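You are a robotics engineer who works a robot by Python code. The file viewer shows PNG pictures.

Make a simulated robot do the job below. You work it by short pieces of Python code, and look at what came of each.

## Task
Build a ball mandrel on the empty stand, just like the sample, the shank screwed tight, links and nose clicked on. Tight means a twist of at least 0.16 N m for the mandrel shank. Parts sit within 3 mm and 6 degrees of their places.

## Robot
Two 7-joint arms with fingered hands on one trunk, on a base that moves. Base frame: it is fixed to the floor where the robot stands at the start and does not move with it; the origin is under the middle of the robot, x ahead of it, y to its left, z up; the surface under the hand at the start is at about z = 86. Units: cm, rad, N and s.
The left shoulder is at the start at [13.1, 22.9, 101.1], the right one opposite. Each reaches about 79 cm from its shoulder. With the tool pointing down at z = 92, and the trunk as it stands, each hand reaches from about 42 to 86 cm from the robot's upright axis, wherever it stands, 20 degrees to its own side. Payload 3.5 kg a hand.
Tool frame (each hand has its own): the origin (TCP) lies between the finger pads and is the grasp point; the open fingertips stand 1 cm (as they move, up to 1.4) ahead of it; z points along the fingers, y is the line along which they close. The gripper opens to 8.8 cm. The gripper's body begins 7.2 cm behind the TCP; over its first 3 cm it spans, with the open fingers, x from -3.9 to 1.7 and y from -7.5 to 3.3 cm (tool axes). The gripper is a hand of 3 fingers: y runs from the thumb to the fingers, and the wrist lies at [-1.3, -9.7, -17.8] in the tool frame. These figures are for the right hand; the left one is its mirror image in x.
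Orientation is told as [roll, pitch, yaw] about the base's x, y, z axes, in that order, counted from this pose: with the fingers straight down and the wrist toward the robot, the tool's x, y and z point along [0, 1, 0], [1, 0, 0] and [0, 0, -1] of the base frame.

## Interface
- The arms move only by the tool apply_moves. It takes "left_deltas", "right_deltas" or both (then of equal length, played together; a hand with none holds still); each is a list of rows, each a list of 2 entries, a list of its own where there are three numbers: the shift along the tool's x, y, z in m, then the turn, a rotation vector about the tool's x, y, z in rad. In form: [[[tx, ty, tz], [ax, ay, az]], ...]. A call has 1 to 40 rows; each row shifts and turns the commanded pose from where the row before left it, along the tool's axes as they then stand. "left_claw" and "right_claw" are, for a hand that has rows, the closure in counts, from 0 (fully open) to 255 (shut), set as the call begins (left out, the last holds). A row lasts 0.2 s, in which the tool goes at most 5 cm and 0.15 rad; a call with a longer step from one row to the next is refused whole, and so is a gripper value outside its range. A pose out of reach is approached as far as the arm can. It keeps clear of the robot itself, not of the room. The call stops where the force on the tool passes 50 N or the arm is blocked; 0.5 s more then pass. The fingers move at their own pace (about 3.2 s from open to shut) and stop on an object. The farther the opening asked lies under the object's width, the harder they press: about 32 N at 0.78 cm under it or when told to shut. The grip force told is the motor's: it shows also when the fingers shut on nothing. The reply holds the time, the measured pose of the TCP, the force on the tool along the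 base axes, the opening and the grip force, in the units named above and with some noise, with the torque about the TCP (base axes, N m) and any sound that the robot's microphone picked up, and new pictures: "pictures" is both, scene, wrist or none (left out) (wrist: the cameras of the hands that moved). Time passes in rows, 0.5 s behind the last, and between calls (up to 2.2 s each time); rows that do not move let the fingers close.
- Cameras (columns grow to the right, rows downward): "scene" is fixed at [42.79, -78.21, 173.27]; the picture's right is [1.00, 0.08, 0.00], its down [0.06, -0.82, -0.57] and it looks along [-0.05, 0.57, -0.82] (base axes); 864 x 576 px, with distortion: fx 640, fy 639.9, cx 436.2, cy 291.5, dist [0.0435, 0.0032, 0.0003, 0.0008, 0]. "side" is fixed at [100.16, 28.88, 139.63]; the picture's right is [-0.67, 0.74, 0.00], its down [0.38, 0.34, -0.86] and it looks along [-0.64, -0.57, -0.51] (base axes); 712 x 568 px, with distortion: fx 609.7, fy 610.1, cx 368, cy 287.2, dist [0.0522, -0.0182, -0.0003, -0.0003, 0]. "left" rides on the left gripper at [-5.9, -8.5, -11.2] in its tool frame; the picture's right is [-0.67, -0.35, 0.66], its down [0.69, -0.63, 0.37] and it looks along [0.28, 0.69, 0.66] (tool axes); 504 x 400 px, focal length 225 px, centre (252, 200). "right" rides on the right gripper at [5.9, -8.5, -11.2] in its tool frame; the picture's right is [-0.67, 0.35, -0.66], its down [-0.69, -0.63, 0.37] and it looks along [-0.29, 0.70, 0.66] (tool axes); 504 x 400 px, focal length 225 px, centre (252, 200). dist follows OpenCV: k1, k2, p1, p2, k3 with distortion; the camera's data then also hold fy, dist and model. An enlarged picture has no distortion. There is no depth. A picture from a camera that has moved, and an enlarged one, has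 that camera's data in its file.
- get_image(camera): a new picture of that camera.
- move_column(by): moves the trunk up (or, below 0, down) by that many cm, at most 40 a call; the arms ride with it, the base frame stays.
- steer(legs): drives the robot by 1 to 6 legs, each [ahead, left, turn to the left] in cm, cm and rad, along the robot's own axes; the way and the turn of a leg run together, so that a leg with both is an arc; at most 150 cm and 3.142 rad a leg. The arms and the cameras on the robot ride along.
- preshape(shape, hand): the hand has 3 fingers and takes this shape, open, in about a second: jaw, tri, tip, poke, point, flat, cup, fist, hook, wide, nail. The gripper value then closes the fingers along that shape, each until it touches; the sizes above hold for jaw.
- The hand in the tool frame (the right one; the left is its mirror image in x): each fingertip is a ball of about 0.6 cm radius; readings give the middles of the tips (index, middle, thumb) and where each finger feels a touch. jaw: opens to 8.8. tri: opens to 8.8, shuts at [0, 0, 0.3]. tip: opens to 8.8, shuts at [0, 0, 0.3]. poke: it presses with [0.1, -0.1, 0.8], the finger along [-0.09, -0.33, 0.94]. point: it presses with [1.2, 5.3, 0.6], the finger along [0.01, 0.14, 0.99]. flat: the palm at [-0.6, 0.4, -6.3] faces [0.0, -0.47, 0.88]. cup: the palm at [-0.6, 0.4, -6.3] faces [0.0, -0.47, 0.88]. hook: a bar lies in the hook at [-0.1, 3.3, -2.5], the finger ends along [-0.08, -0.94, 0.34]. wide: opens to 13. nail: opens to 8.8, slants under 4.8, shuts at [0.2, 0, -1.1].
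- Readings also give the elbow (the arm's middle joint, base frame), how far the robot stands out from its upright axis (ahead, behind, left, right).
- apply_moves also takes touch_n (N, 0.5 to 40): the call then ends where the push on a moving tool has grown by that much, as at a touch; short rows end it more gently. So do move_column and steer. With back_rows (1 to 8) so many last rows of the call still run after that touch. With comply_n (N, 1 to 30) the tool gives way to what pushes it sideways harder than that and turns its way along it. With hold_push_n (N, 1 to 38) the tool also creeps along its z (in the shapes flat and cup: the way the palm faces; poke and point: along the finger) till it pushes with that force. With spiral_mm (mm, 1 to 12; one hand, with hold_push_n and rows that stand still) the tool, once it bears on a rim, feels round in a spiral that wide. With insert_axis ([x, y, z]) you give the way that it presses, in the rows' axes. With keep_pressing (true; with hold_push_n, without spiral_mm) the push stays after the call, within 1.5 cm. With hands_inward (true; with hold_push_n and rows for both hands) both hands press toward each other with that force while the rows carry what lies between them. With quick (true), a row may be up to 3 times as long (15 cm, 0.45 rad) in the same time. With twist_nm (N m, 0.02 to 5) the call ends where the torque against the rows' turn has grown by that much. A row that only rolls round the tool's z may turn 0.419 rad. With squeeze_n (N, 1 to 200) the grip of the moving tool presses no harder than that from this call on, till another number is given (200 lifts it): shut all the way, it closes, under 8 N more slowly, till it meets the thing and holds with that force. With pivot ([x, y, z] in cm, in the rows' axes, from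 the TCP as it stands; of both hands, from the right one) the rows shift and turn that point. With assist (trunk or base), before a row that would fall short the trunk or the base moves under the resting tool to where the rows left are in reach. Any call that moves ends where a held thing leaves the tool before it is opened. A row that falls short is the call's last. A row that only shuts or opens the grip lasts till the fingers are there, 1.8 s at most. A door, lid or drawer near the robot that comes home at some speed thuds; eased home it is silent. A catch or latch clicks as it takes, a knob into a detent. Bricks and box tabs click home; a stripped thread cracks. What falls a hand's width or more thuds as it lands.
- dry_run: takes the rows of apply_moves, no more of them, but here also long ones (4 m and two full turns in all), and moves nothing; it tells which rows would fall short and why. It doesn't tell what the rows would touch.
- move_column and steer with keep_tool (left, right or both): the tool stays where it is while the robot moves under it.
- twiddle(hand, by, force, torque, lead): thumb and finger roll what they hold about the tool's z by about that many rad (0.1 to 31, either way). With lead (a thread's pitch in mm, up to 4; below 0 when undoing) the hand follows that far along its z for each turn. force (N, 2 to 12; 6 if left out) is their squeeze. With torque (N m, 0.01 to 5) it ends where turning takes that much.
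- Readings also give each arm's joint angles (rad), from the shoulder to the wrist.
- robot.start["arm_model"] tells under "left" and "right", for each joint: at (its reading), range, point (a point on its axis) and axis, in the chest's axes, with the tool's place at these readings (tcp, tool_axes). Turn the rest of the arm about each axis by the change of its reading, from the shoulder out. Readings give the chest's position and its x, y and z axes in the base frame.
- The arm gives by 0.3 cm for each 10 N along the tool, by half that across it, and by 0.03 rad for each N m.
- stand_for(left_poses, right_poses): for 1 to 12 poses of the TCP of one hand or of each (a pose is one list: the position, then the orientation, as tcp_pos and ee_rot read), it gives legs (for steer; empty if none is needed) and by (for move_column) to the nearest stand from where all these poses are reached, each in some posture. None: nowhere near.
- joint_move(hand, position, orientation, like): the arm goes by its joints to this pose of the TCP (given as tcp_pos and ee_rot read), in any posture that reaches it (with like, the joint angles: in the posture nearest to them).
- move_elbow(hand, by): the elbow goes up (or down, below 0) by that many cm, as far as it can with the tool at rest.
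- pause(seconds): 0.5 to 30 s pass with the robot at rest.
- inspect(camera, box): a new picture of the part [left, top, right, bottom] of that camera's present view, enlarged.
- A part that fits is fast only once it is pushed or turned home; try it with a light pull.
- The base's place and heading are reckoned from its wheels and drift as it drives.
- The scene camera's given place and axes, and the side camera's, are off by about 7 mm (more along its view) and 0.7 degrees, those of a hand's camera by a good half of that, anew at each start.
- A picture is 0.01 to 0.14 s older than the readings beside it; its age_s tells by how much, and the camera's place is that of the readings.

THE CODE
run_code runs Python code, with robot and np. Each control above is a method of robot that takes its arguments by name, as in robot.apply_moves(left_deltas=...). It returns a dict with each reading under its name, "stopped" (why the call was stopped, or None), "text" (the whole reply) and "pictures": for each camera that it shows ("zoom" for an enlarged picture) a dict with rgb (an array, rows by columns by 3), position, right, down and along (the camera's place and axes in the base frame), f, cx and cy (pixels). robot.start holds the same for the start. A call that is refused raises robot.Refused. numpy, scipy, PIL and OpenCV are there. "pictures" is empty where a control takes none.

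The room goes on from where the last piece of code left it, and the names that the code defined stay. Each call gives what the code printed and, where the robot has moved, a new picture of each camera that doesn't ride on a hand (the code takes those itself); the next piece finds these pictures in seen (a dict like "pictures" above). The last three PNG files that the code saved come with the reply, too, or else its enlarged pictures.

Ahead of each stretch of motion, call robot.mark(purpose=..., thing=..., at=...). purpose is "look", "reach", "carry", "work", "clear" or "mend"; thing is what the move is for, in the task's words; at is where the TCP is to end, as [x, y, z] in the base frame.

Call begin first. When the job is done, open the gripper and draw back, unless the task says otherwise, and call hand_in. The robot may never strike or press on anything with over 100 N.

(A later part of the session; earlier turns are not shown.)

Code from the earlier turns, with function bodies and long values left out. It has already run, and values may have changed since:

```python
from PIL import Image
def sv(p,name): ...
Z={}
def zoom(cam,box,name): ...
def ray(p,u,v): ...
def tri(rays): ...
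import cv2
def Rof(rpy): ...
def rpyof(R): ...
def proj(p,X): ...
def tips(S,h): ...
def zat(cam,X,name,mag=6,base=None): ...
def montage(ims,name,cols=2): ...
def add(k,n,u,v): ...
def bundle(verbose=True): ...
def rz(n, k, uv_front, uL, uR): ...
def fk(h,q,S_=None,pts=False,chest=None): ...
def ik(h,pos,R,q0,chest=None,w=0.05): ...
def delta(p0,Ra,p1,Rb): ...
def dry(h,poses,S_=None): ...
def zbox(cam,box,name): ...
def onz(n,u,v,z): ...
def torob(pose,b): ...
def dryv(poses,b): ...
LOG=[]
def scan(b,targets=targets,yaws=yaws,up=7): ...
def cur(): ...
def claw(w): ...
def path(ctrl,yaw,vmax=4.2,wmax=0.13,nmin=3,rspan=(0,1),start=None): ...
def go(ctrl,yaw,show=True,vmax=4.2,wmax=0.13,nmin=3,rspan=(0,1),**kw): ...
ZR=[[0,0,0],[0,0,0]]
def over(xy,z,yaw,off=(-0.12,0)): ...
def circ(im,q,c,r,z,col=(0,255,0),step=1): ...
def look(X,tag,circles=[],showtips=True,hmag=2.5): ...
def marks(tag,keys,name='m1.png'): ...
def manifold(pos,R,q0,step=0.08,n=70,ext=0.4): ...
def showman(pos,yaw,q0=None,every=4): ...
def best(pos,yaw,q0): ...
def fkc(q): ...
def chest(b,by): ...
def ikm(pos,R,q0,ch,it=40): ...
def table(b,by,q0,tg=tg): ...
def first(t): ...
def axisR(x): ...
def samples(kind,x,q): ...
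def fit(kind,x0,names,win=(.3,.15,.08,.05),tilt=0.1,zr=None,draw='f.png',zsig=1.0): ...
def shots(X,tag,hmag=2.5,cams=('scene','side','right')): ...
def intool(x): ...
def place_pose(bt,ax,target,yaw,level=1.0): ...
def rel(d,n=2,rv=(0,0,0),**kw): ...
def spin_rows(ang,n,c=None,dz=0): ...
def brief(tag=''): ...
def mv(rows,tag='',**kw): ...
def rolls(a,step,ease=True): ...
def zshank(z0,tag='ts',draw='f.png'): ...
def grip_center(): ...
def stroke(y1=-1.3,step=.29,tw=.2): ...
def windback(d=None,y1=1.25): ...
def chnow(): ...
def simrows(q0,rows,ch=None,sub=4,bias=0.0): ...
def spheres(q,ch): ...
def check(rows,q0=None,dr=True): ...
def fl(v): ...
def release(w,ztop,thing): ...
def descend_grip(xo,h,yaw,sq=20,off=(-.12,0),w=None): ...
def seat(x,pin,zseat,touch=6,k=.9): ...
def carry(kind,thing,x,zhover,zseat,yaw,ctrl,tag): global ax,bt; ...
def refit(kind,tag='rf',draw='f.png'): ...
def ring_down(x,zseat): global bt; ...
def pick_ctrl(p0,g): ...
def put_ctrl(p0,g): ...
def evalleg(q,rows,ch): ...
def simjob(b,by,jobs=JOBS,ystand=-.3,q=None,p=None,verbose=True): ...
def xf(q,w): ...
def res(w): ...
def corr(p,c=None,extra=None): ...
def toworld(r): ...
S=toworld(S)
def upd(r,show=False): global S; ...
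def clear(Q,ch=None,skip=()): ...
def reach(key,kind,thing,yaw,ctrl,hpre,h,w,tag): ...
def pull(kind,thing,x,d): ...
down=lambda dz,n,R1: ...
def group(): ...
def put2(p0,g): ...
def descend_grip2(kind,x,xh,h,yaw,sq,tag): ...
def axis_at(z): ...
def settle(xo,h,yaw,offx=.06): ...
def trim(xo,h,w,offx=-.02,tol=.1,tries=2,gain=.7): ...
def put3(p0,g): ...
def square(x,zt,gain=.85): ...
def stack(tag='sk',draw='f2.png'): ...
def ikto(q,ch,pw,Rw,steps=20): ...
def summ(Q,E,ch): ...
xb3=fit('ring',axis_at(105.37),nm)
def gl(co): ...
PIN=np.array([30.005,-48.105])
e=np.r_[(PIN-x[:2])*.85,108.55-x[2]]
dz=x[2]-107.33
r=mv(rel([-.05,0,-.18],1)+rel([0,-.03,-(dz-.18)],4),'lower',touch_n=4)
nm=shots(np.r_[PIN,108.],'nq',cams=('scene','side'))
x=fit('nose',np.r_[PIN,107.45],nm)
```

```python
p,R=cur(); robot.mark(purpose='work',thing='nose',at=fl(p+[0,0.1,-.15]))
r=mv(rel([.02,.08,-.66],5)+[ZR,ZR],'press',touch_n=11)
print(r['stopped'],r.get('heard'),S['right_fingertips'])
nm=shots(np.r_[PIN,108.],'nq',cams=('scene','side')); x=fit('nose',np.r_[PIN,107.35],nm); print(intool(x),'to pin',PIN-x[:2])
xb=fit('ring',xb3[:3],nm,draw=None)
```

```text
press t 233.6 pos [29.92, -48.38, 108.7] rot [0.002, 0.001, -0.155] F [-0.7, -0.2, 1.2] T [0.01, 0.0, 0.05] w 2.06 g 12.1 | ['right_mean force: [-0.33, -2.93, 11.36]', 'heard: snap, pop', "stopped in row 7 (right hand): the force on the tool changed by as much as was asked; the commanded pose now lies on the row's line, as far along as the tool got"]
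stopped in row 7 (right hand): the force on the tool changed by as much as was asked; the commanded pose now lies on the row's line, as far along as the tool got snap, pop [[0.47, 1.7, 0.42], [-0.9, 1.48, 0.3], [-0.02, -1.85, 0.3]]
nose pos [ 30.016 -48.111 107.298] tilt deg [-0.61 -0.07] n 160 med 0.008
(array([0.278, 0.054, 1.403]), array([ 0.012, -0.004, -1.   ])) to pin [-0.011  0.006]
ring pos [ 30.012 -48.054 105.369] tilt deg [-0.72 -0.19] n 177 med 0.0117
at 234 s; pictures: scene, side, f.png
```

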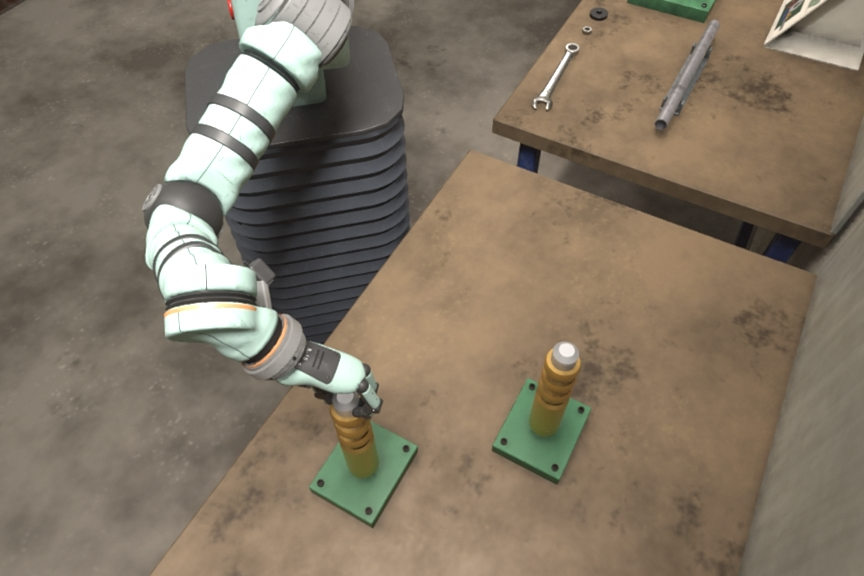

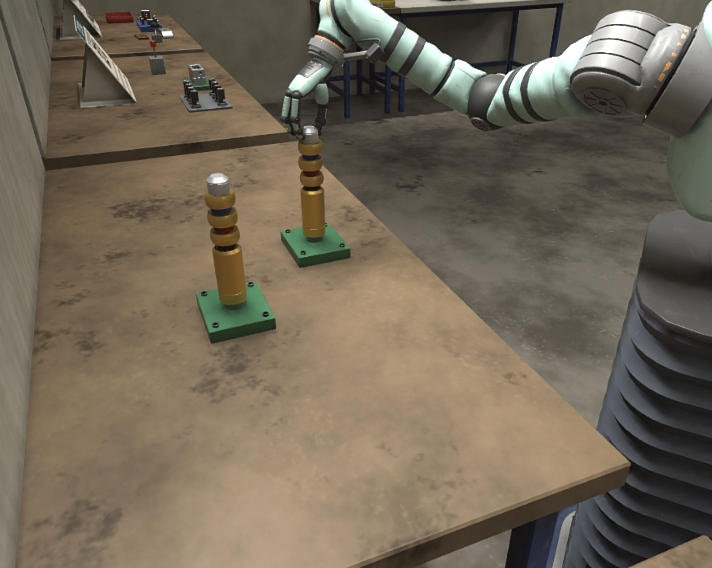

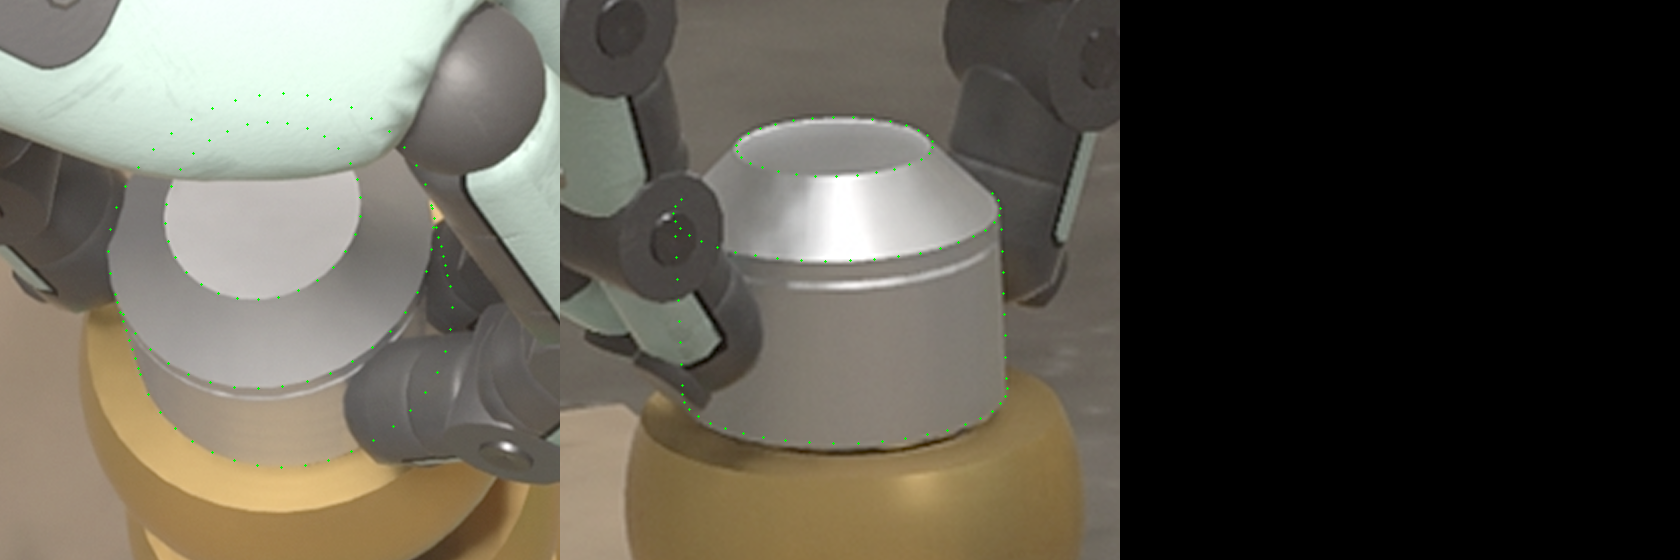

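```python
import re
def fld(t,k):
    m=re.search('^'+re.escape(k)+r': (.*)$',t,re.M); return m.group(1) if m else None
for i,t in enumerate(LOG):
    pos=fld(t,'right_tcp_pos')
    if pos is None: continue
    pv=eval(pos); ck=float(fld(t,'clock'))
    if ck>95 and (np.hypot(pv[0]-30.2,pv[1]+48)<1.5 and pv[2]<110 or fld(t,'heard')):
        print(i,ck,pos,'F',fld(t,'right_contact_force'),'M',fld(t,'right_mean force'),'T',fld(t,'right_ft_torque'),'w',fld(t,'right_grip_width'),fld(t,'right_finger_force'),'STOP' if 'stopped in' in t else '',fld(t,'heard') or '')
a,b=stack()
```

```text
37 95.8 [29.97, -47.91, 102.88] F [-0.2, -0.2, -1.5] M None T [0.02, 0.01, 0.01] w 1.34 20.2  
38 98.4 [29.97, -47.87, 100.62] F [2.5, 0.3, -0.7] M None T [0.02, -0.03, 0.07] w 1.39 19.8 STOP snap
39 99.5 [29.97, -47.89, 100.63] F [1.0, 1.3, -0.6] M None T [0.01, -0.01, 0.04] w 1.39 20.0 STOP 
40 101.6 [30.0, -48.01, 105.1] F [0.6, -0.7, 0.0] M None T [0.01, -0.04, -0.01] w 4.24 0.1  
44 109.3 [29.86, -47.91, 104.67] F [-0.2, 0.6, -1.8] M None T [-0.01, 0.02, 0.01] w 3.52 11.9  
45 110.1 [30.04, -48.08, 102.95] F [0.0, 0.2, -0.9] M None T [-0.02, -0.02, 0.01] w 3.52 11.9  
46 112.6 [30.03, -48.09, 100.89] F [0.6, 0.3, 0.5] M None T [0.01, 0.0, -0.01] w 3.52 12.1 STOP 
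47 114.6 [29.97, -48.22, 105.24] F [-1.2, 0.6, 0.6] M None T [0.01, 0.01, -0.01] w 5.64 0.1  
52 125.8 [30.22, -47.74, 105.58] F [-1.5, -0.2, -0.8] M None T [0.0, 0.01, -0.02] w 1.43 19.7  
53 127.8 [30.16, -47.57, 103.43] F [0.3, 0.9, 3.1] M None T [0.0, 0.04, -0.02] w 1.4 20.1  
54 129.1 [30.1, -47.59, 103.32] F [-2.5, 0.6, 9.2] M None T [-0.06, -0.01, -0.02] w 1.37 19.7  snap
55 130.7 [30.19, -47.56, 103.44] F [-2.5, 0.3, 0.0] M None T [0.01, -0.04, -0.02] w 1.39 19.7  
56 131.7 [30.33, -47.62, 103.6] F [-0.6, 1.4, -2.9] M None T [-0.02, 0.0, 0.01] w 1.38 20.0  pop
57 133.1 [30.33, -47.62, 105.14] F [0.5, -0.2, -3.1] M None T [0.0, 0.03, 0.0] w 1.32 20.1  
58 135.6 [30.24, -47.39, 103.41] F [-0.9, -3.5, 8.5] M None T [-0.02, -0.01, 0.04] w 1.4 20.1  
59 137.1 [30.25, -47.66, 103.48] F [0.5, 2.4, 4.3] M None T [0.02, -0.01, 0.0] w 1.28 20.2 STOP 
60 139.1 [30.33, -47.46, 105.96] F [-0.6, -0.6, 0.4] M None T [-0.02, 0.0, -0.02] w 0.01 20.6 STOP 
61 140.1 [30.49, -47.5, 107.35] F [-0.6, 0.1, -0.2] M None T [-0.04, -0.01, -0.02] w 0.01 19.7  
62 142.4 [30.37, -47.91, 103.41] F [0.3, 0.6, 0.8] M None T [0.0, 0.03, -0.02] w 3.79 0.1  
63 144.1 [30.06, -48.01, 103.53] F [0.2, 1.2, -0.4] M [0.22, -0.18, 0.1] T [0.0, -0.01, 0.04] w 1.46 13.8  
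64 145.6 [30.13, -47.95, 103.32] F [0.2, -8.5, 13.7] M None T [-0.09, -0.08, -0.07] w 1.42 20.0  snap
65 147.3 [30.22, -48.01, 103.56] F [-0.5, -1.0, -9.5] M [-0.66, -0.7, -8.77] T [-0.01, 0.03, -0.02] w 1.25 19.8  
66 150.2 [30.29, -47.77, 107.91] F [0.0, -0.4, 0.3] M None T [-0.04, -0.01, -0.02] w 3.94 0.1  pop
70 159.8 [30.71, -47.75, 107.64] F [0.5, 0.3, -0.9] M None T [0.0, 0.03, 0.0] w 3.16 15.9  
71 160.7 [30.59, -47.66, 106.23] F [0.4, -0.1, -1.9] M None T [0.03, -0.02, 0.03] w 3.16 16.3  
72 162.6 [30.65, -47.72, 103.95] F [1.0, -1.0, -1.3] M None T [0.01, 0.0, 0.01] w 3.2 16.2  
73 163.9 [30.65, -47.57, 103.69] F [0.7, 0.5, 7.7] M None T [0.01, 0.04, 0.0] w 3.22 15.6  snap
74 167.0 [30.47, -47.77, 108.04] F [-0.6, 0.3, 0.8] M None T [0.01, -0.02, 0.03] w 6.22 0.0  
78 178.4 [32.09, -45.2, 110.94] F [-0.4, 0.2, -0.9] M None T [0.0, -0.02, 0.0] w 0.0 8.9 STOP pop, thud
83 186.9 [30.13, -47.79, 108.42] F [-1.1, 0.3, -0.4] M None T [0.0, 0.03, 0.0] w 1.31 10.8  
84 187.5 [30.36, -48.0, 107.85] F [-0.2, -0.3, -0.7] M None T [-0.01, -0.01, -0.01] w 1.31 10.7  
85 189.0 [30.23, -47.91, 106.64] F [1.7, -1.3, -0.8] M None T [0.0, -0.03, 0.02] w 1.3 10.7  
86 190.6 [30.27, -47.99, 106.12] F [-0.9, 0.0, 10.6] M None T [0.04, 0.01, 0.03] w 1.26 11.5  snap
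87 192.3 [30.18, -48.15, 106.49] F [-0.6, -0.8, -8.1] M [-0.91, 0.26, -7.7] T [0.01, 0.02, 0.03] w 1.19 10.7  
88 193.2 [30.33, -48.07, 106.33] F [-1.7, -0.4, 2.5] M None T [0.02, 0.01, 0.03] w 1.17 10.6  
95 211.0 [30.2, -47.86, 108.94] F [0.6, 0.2, -2.1] M None T [0.01, 0.02, 0.03] w 3.47 12.2  
96 212.9 [30.15, -47.77, 106.6] F [0.7, -1.9, 1.0] M None T [-0.02, 0.01, 0.0] w 3.47 11.7  
97 214.2 [30.35, -47.94, 106.44] F [-1.0, 0.4, -0.2] M [0.68, -0.51, 0.58] T [0.05, -0.03, 0.0] w 6.36 0.1  
103 230.5 [30.33, -48.13, 109.97] F [-1.0, -0.1, -0.8] M None T [0.0, -0.05, -0.02] w 1.99 12.0  
104 231.8 [30.15, -48.41, 108.71] F [-0.3, -1.0, 0.8] M None T [0.02, 0.0, 0.01] w 2.01 11.8  
105 233.6 [30.14, -48.22, 108.7] F [-0.7, -0.2, 1.2] M [-0.33, -2.93, 11.36] T [0.01, 0.0, 0.05] w 2.06 12.1 STOP snap, pop
ring pos [ 30.019 -48.114  99.618] tilt deg [-0.55 -0.52] n 194 med 0.0109
ring pos [ 30.081 -48.149 102.514] tilt deg [-0.27 -0.04] n 188 med 0.0121
at 234 s; pictures: f2.png
```

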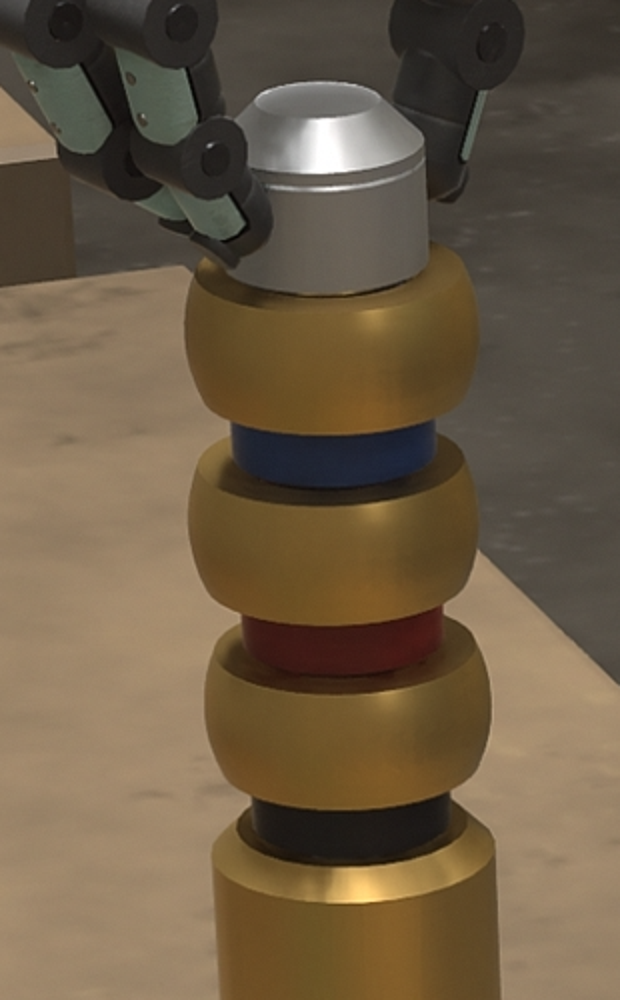

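```python
def heights(tag='hh',dz=0.,draw='f2.png'):
    nm=shots(axis_at(104.),tag,cams=('scene','side')); out=[]
    for kind,x0 in [('ring',[30.02,-48.11,99.62]),('ring',[30.07,-48.14,102.5]),('ring',[30.0,-48.06,105.37]),('nose',[30.015,-48.11,107.3])]:
        xx=fit(kind,np.array(x0)+[0,0,dz],nm,draw=None,tilt=.02); out.append(xx)
    print('rise',(np.array(out)[:,2]-[99.62,102.505,105.37,107.30]).round(3))
    im=Z[tag+'_side']['rgb']; Image.fromarray(im[20:540,200:510]).resize((620,1040),Image.BICUBIC).save(draw); return out
p,R=cur(); robot.mark(purpose='work',thing='nose',at=fl(p+[0,0,.2]))
r=mv(rel([0,.06,.62],4)+[ZR]*3,'pull')
print(r['stopped'],r.get('heard'),S['right_fingertips'])
hs=heights(dz=.08)
```

```text
pull t 235.0 pos [30.05, -48.31, 108.94] rot [0.002, 0.001, -0.155] F [1.3, 0.3, -8.5] T [-0.02, -0.05, 0.0] w 1.9 g 12.6 | ['right_mean force: [0.33, -0.26, -7.57]']
None None [[0.47, 1.7, 0.42], [-0.94, 1.48, 0.39], [-0.02, -1.85, 0.3]]
ring pos [ 29.977 -48.106  99.75 ] tilt deg [-0.85 -0.2 ] n 192 med 0.0093
ring pos [ 30.055 -48.137 102.655] tilt deg [-0.49  0.39] n 183 med 0.0115
ring pos [ 30.005 -48.031 105.513] tilt deg [-0.62  0.17] n 180 med 0.0104
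nose pos [ 30.027 -48.099 107.438] tilt deg [-0.85  0.09] n 169 med 0.0088
rise [0.13  0.15  0.143 0.138]
at 235 s; pictures: scene, side, f2.png
```

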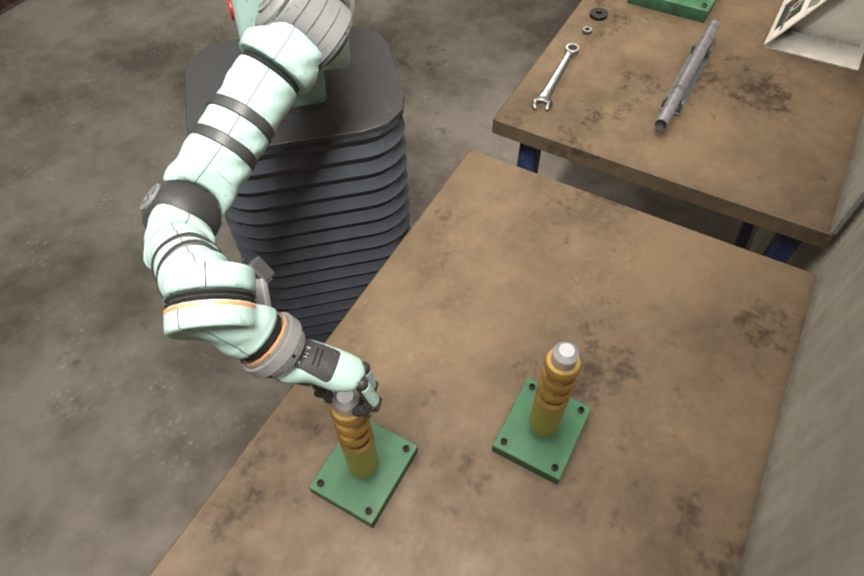

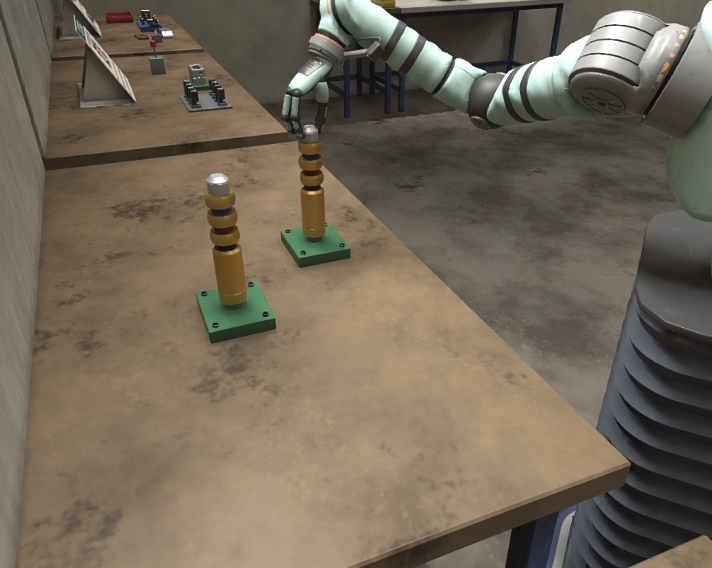

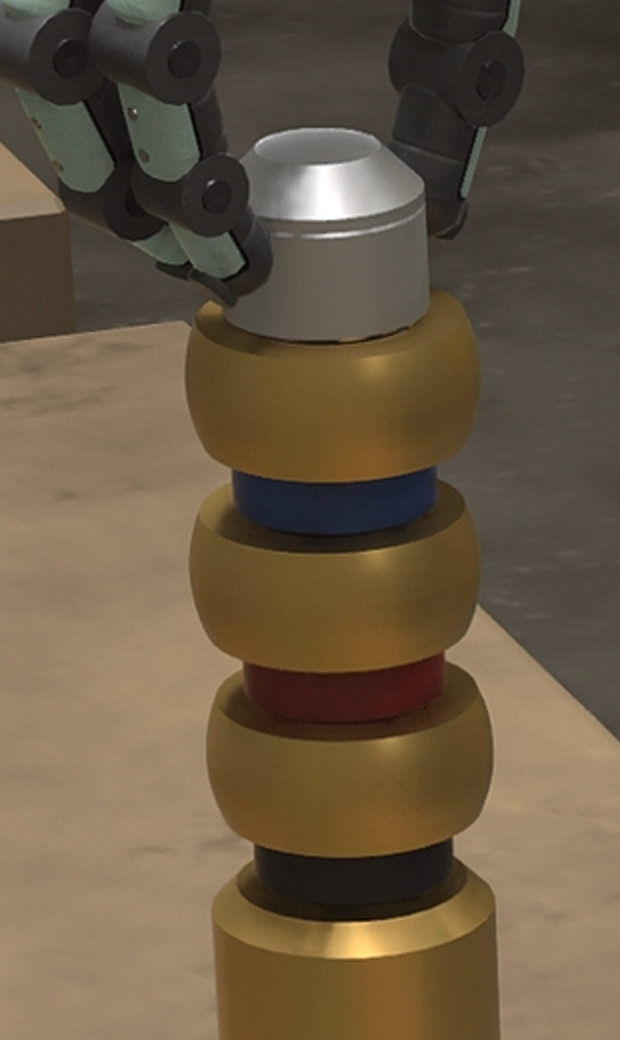

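```python
ks=[k for k in Z if k.endswith('_side')]; print(ks[-60:])
print(LOG[58][-900:]); print('-----'); print(LOG[59][-1200:])
```

```text
['t1_side', 't2_side', 't3_side', 't4_side', 't5_side', 't6_side', 't7_side', 't8_side', 'ts_side', 'smp_side', 'k1_side', 'k2_side', 'k3_side', 'k4_side', 'k5_side', 'k6_side', 'pl_side', 'r1_side', 'r1b_side', 'r2_side', 'r3_side', 'rf_side', 'r5_side', 'd1_side', 'd2_side', 'd3_side', 'pp_side', 'pq_side', 'pq2_side', 'pr_side', 'e1_side', 'pv_side', 'e2_side', 'e3_side', 'b1_side', 'b2_side', 'b3_side', 'bf_side', 'b4_side', 'b5_side', 'b6_side', 'b7_side', 'sk_side', 'g0_side', 'n0_side', 'g1_side', 'g2_side', 'ns_side', 'sn_side', 'bp_side', 'nh_side', 'nl_side', 'ng_side', 'nq_side', 'hh_side']
oint angles: [2.616, 0.546, -1.475, 1.073, 2.499, -2.016, 1.765]
left_elbow: [29.96, 47.67, 139.89]
right_tcp_pos: [30.24, -47.39, 103.41]
right_ee_rot: [-0.044, -0.025, -0.149]
right_contact_force: [-0.9, -3.5, 8.5]
right_ft_torque: [-0.02, -0.01, 0.04]
right_grip_width: 1.4
right_finger_force: 20.1
right_shape: jaw
right_fingertips: [[0.6, 0.86, 0.16], [-0.89, 1.41, 0.24], [0.08, -1.18, 0.14]]
right_touch: [[0.36, 0.7, 0.29], [-0.79, 1.12, 0.31], [-0.17, -0.94, 0.32]]
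right_joint angles: [-0.763, 0.766, 1.78, 1.501, 2.192, -2.152, 0.089]
right_elbow: [9.42, -25.6, 104.17]
right joints allow a turn about the tool's z of: [2.094, -0.698]
trunk travel left (down, up): [-21.1, 24.4]
robot x, y, heading: [11.11, 21.16, 0.296]
stands out: [52.8, 25.5, 28.9, 74.9]
chest position: [12.8, 22.02, 113.43]
chest axes: [[0.9445, 0.2893, -0.1559], [-0.2926, 0.9562, 0.0014], [0.1495, 0.0443, 0.9878]]
-----
ip_width: 8.76
left_finger_force: 0.1
left_shape: jaw
left_fingertips: [[-0.44, 4.91, 0.21], [0.92, 5.0, 0.29], [0.0, -4.96, 0.12]]
left_joint angles: [2.616, 0.543, -1.475, 1.068, 2.499, -2.018, 1.763]
left_elbow: [30.05, 47.56, 140.06]
right_tcp_pos: [30.25, -47.66, 103.48]
right_ee_rot: [-0.042, -0.023, -0.151]
right_contact_force: [0.5, 2.4, 4.3]
right_ft_torque: [0.02, -0.01, 0.0]
right_grip_width: 1.28
right_finger_force: 20.2
right_shape: jaw
right_fingertips: [[0.42, 0.89, 0.28], [-0.98, 1.47, 0.45], [-0.02, -1.15, 0.25]]
right_touch: [[0.15, 0.68, 0.3], [-0.71, 1.25, 0.3], [-0.18, -0.77, 0.18]]
right_joint angles: [-0.768, 0.775, 1.777, 1.485, 2.192, -2.145, 0.082]
right_elbow: [9.43, -26.09, 104.37]
right joints allow a turn about the tool's z of: [2.094, -0.698]
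trunk travel left (down, up): [-21.2, 24.2]
robot x, y, heading: [11.11, 21.17, 0.296]
stands out: [52.8, 25.5, 29.0, 75.2]
chest position: [12.99, 21.93, 113.41]
chest axes: [[0.9444, 0.2893, -0.1563], [-0.2928, 0.9562, 0.0008], [0.1497, 0.045, 0.9877]]
stopped in row 5 (right hand): the force on the tool changed by as much as was asked; the commanded pose now lies on the row's line, as far along as the tool got
at 235 s; pictures: none, as the robot has not moved
```

```python
for tg in ['d3','pp','pq','pq2','pr','e1','pv','e2','e3','b4','b6','b7']:
    if tg+'_scene' in Z and tg+'_side' in Z:
        uv=proj(corr(Z[tg+'_side']),np.array([30.02,-48.11,100.5]))
        if 20<uv[0]<690 and 20<uv[1]<550:
            print(tg,{k:v for k,v in Z[tg+'_side'].items() if k in('clock','t','time')},end=' ')
            try: fit('ring',[30.02,-48.11,99.68],[tg+'_scene',tg+'_side'],draw=None)
            except Exception as ex: print(ex)
ims=[]
for tg in ['pp','pq','pq2','pr','e1','pv']:
    im=Z[tg+'_side']['rgb'].copy(); cv2.putText(im,tg,(20,40),0,1.2,(255,255,0),2); ims.append(cv2.resize(im,(534,426)))
montage(ims,'hist.png',3)
```

```text
d3 {} ring pos [ 29.998 -48.208  99.632] tilt deg [-0.41 -0.5 ] n 227 med 0.0085
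pp {} ring pos [ 30.033 -48.209  99.754] tilt deg [0.62 1.1 ] n 203 med 0.0092
pq {} ring pos [ 29.994 -48.187  99.716] tilt deg [-0.32 -2.85] n 208 med 0.0093
pq2 {} ring pos [ 29.994 -48.194  99.717] tilt deg [-0.44 -2.77] n 204 med 0.0094
pr {} ring pos [ 30.029 -48.169  99.717] tilt deg [-1.01 -0.81] n 205 med 0.0125
pv {} ring pos [ 30.018 -48.116  99.618] tilt deg [-0.53 -0.56] n 193 med 0.0143
e3 {} ring pos [ 30.01  -48.11   99.727] tilt deg [-0.73 -0.32] n 206 med 0.0103
b7 {} ring pos [ 30.014 -48.129  99.605] tilt deg [-0.73 -0.8 ] n 187 med 0.0097
at 235 s; pictures: hist.png
```

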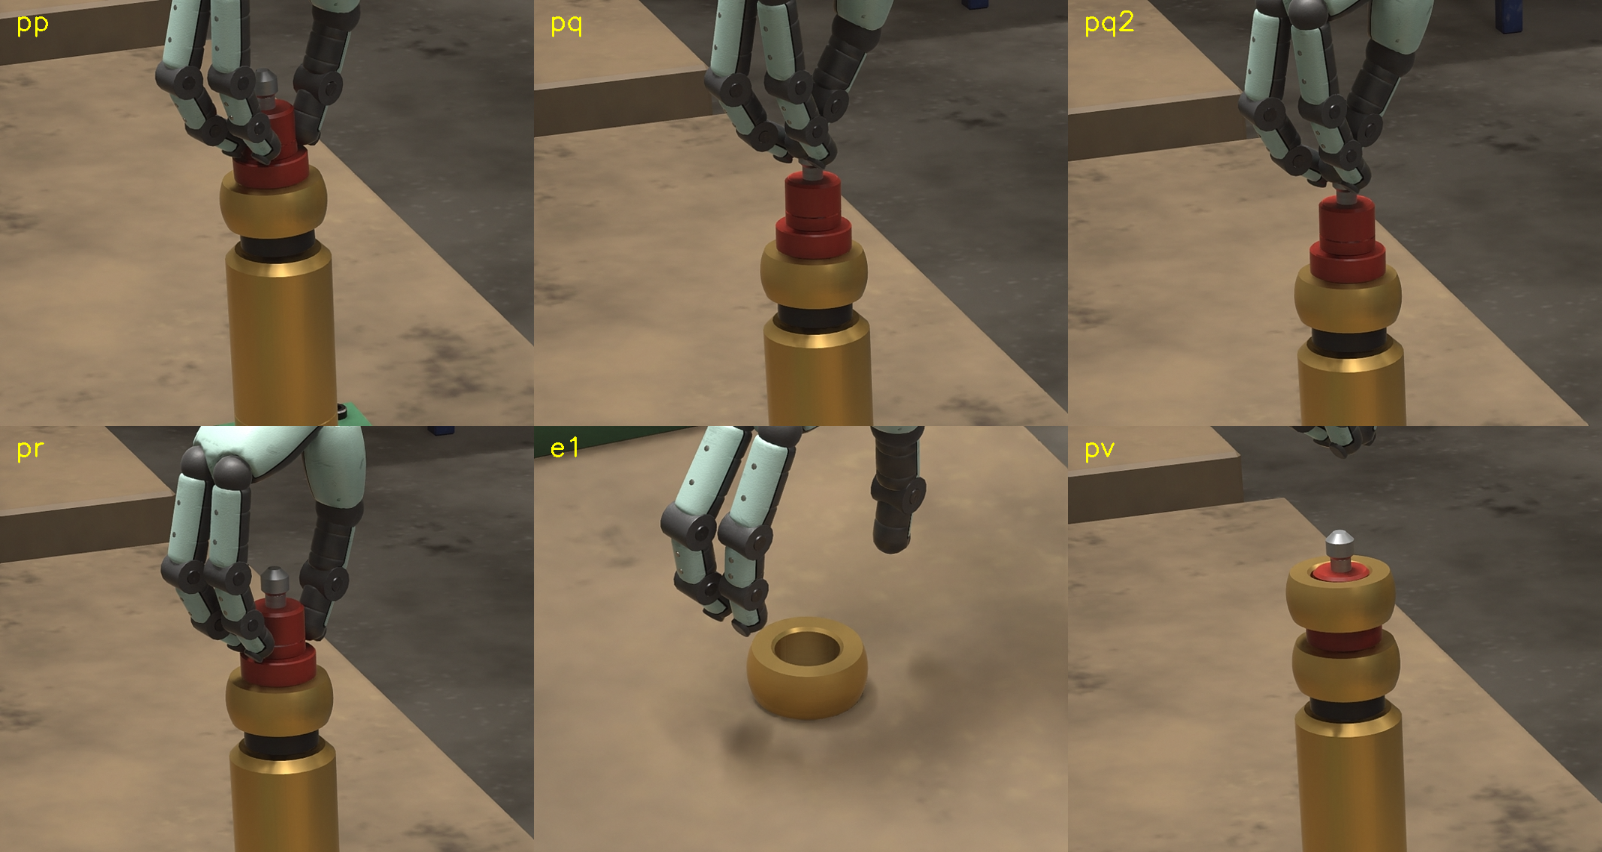

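```python
p,R=cur(); robot.mark(purpose='mend',thing='black link',at=fl(p+[0,0,-.25]))
rows=rel([0,0,.46],2)+[ZR]+rel([-.01,-.01,-.5],2)+rel([0,-.075,-.6],3)+[ZR]*3
r=mv(rows,'reseat')
print(r['stopped'],r.get('heard'),S['right_fingertips'])
hs=heights(dz=.05)
```

```text
reseat t 237.3 pos [29.85, -48.52, 108.67] rot [0.002, 0.001, -0.155] F [-0.2, 0.7, 2.0] T [0.03, -0.01, 0.0] w 1.97 g 12.5 | ['right_mean force: [-0.04, 1.08, 1.69]']
None None [[0.47, 1.7, 0.42], [-0.9, 1.42, 0.3], [-0.02, -1.85, 0.3]]
ring pos [ 30.016 -48.13   99.621] tilt deg [-0.26 -0.73] n 195 med 0.012
ring pos [ 30.072 -48.185 102.525] tilt deg [-0.14  0.21] n 187 med 0.0105
ring pos [ 30.014 -48.104 105.387] tilt deg [-0.33 -0.17] n 175 med 0.0116
nose pos [ 30.017 -48.176 107.306] tilt deg [-0.24 -0.1 ] n 160 med 0.0084
rise [0.001 0.02  0.017 0.006]
at 237 s; pictures: scene, side, f2.png
```

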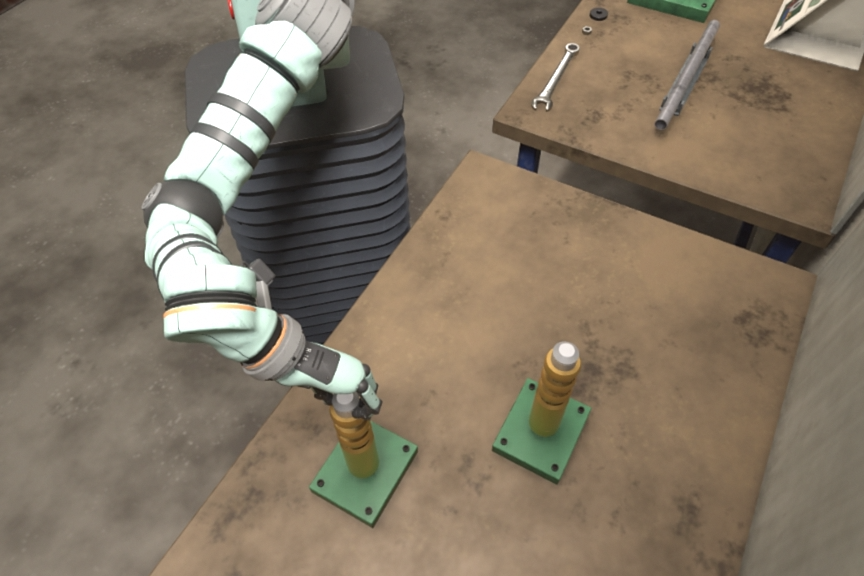

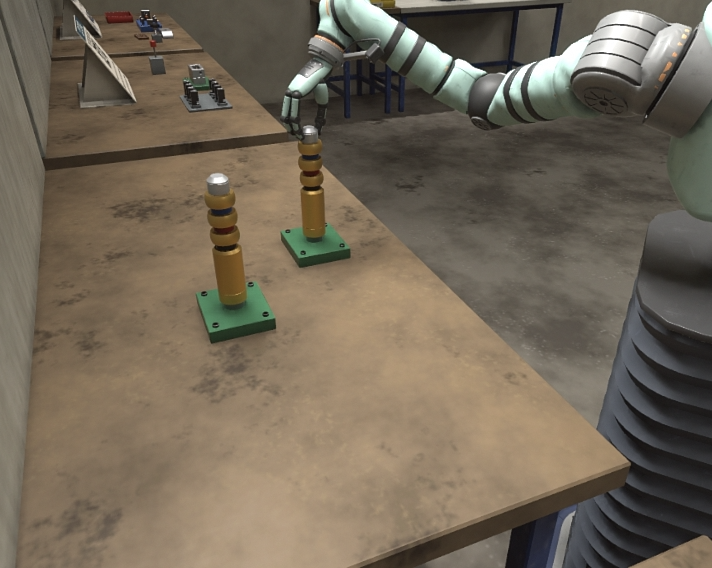

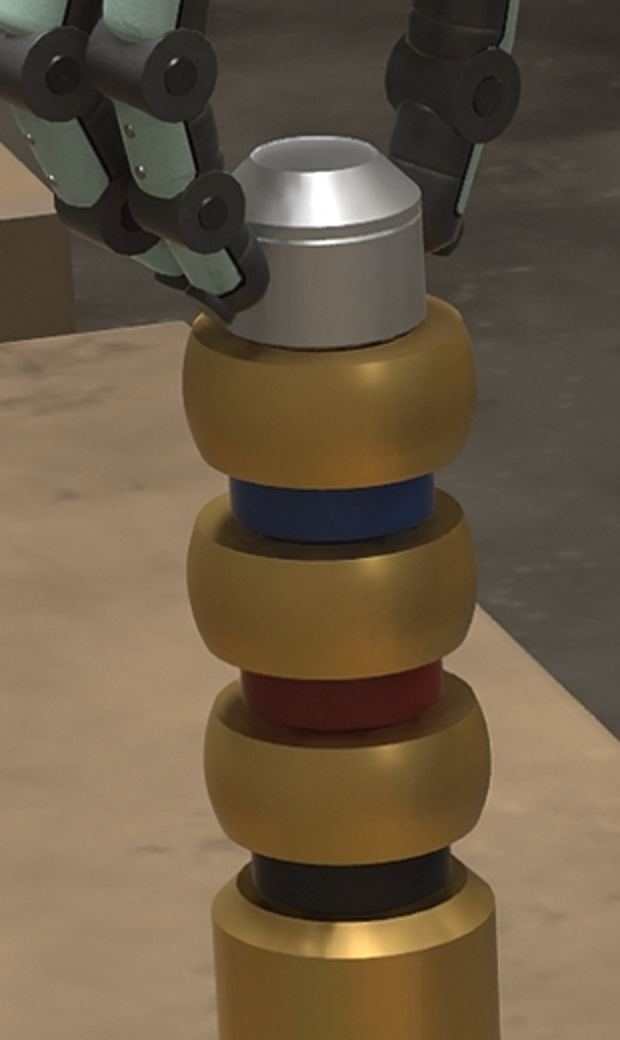

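```python
p,R=cur(); robot.mark(purpose='mend',thing='black link',at=fl(p+[0,0.1,.5]))
r=mv(rel([0.01,.11,.8],3)+[ZR],'lift')
hs=heights(dz=.28,draw=None)
if 0.15<hs[0][2]-99.62<0.5:
    r=mv([ZR],'let go',right_claw=claw(3.7)); print(r['stopped'],r.get('heard'),S['right_fingertips'])
    hs=heights(dz=.06)
    look(np.r_[PIN,108.5],'lg')
```

```text
lift t 238.3 pos [30.06, -48.26, 108.96] rot [0.002, 0.003, -0.155] F [0.4, -0.1, -7.1] T [-0.02, -0.01, -0.01] w 1.96 g 11.8 | []
ring pos [ 30.034 -48.125  99.883] tilt deg [-0.75 -0.16] n 191 med 0.0106
ring pos [ 30.126 -48.135 102.774] tilt deg [-0.56  0.23] n 186 med 0.0127
ring pos [ 30.074 -48.029 105.639] tilt deg [-1.2   0.26] n 171 med 0.009
nose pos [ 30.101 -48.075 107.566] tilt deg [-0.98  0.27] n 168 med 0.0072
rise [0.263 0.269 0.269 0.266]
Traceback (most recent call last):
  File "code119", line 3, in <module>
    hs=heights(dz=.28,draw=None)
  File "code115", line 6, in heights
    im=Z[tag+'_side']['rgb']; Image.fromarray(im[20:540,200:510]).resize((620,1040),Image.BICUBIC).save(draw); return out
                              ~~~~~~~~~~~~~~~~~~~~~~~~~~~~~~~~~~~~~~~~~~~~~~~~~~~~~~~~~~~~~~~~~~~~~~~~~^^^^^^
ValueError: unknown file extension:
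at 238 s; pictures: scene, side, 2110_zoom.png, 2111_zoom.png
```

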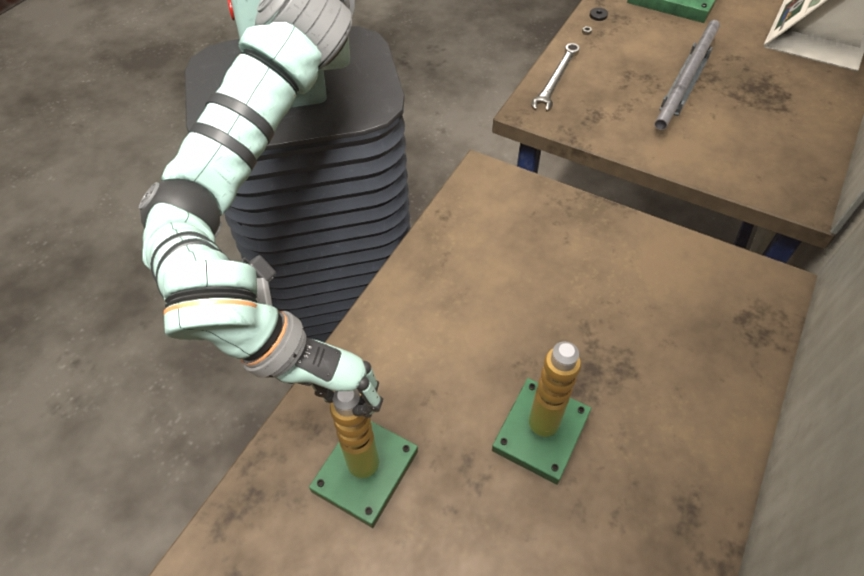

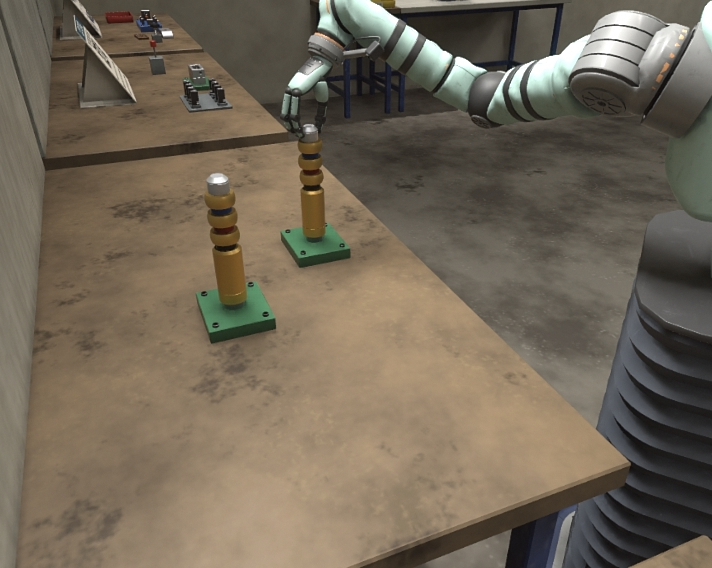

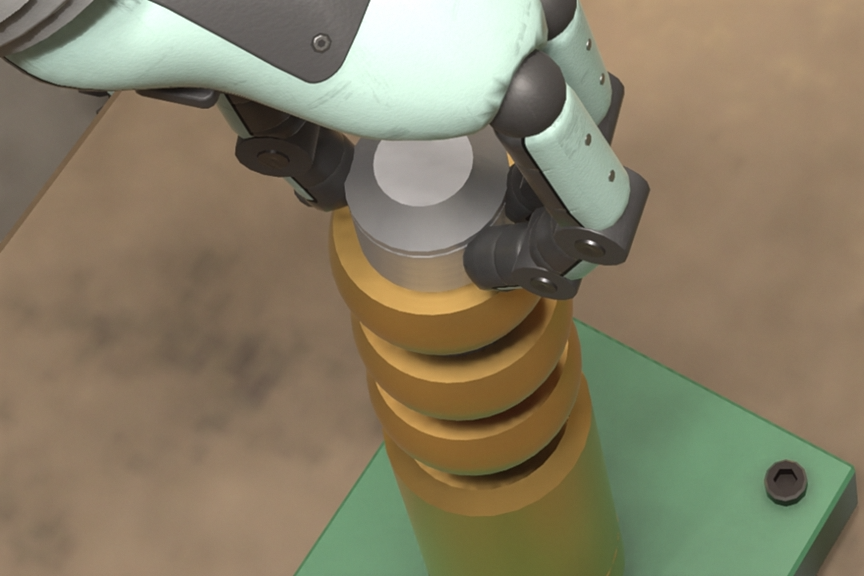

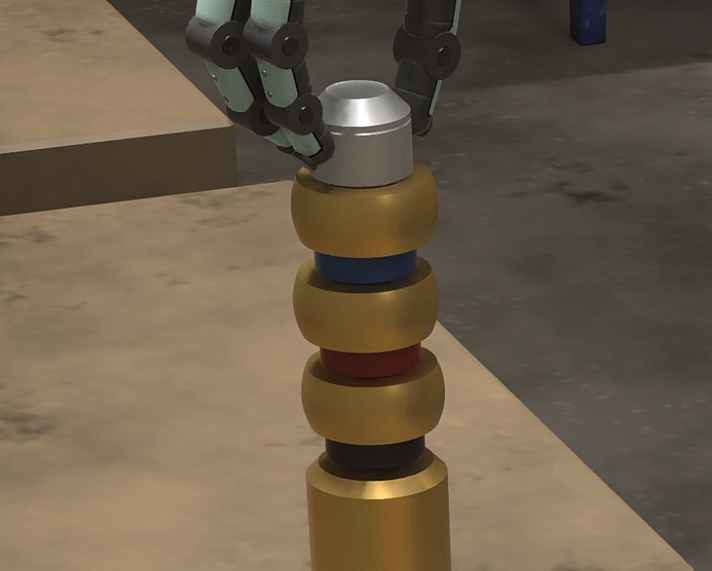

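```python
r=mv([ZR],'let go',right_claw=claw(3.7)); print(r['stopped'],r.get('heard'),S['right_fingertips'])
hs=heights(dz=.06)
print(intool(hs[3]))
look(np.r_[PIN,108.5],'lg')
```

```text
let go t 240.0 pos [29.98, -48.24, 109.02] rot [0.002, 0.001, -0.155] F [-0.7, 0.1, -0.2] T [0.02, 0.04, -0.01] w 3.82 g 0.0 | ['right_mean force: [0.07, -0.49, -2.35]', 'heard: snap']
None snap [[0.48, 2.5, 0.28], [-0.9, 2.48, 0.23], [0.04, -2.64, 0.09]]
ring pos [ 30.006 -48.138  99.649] tilt deg [-0.41 -0.11] n 187 med 0.0117
ring pos [ 30.083 -48.143 102.521] tilt deg [-0.11 -0.17] n 187 med 0.0133
ring pos [ 29.998 -48.094 105.392] tilt deg [-0.32 -0.32] n 177 med 0.011
nose pos [ 30.006 -48.142 107.31 ] tilt deg [-0.73 -0.08] n 197 med 0.0092
rise [0.029 0.016 0.022 0.01 ]
(array([0.098, 0.012, 1.71 ]), array([ 0.014, -0.004, -1.   ]))
at 240 s; pictures: scene, side, f2.png, v1.png, v2.png
```

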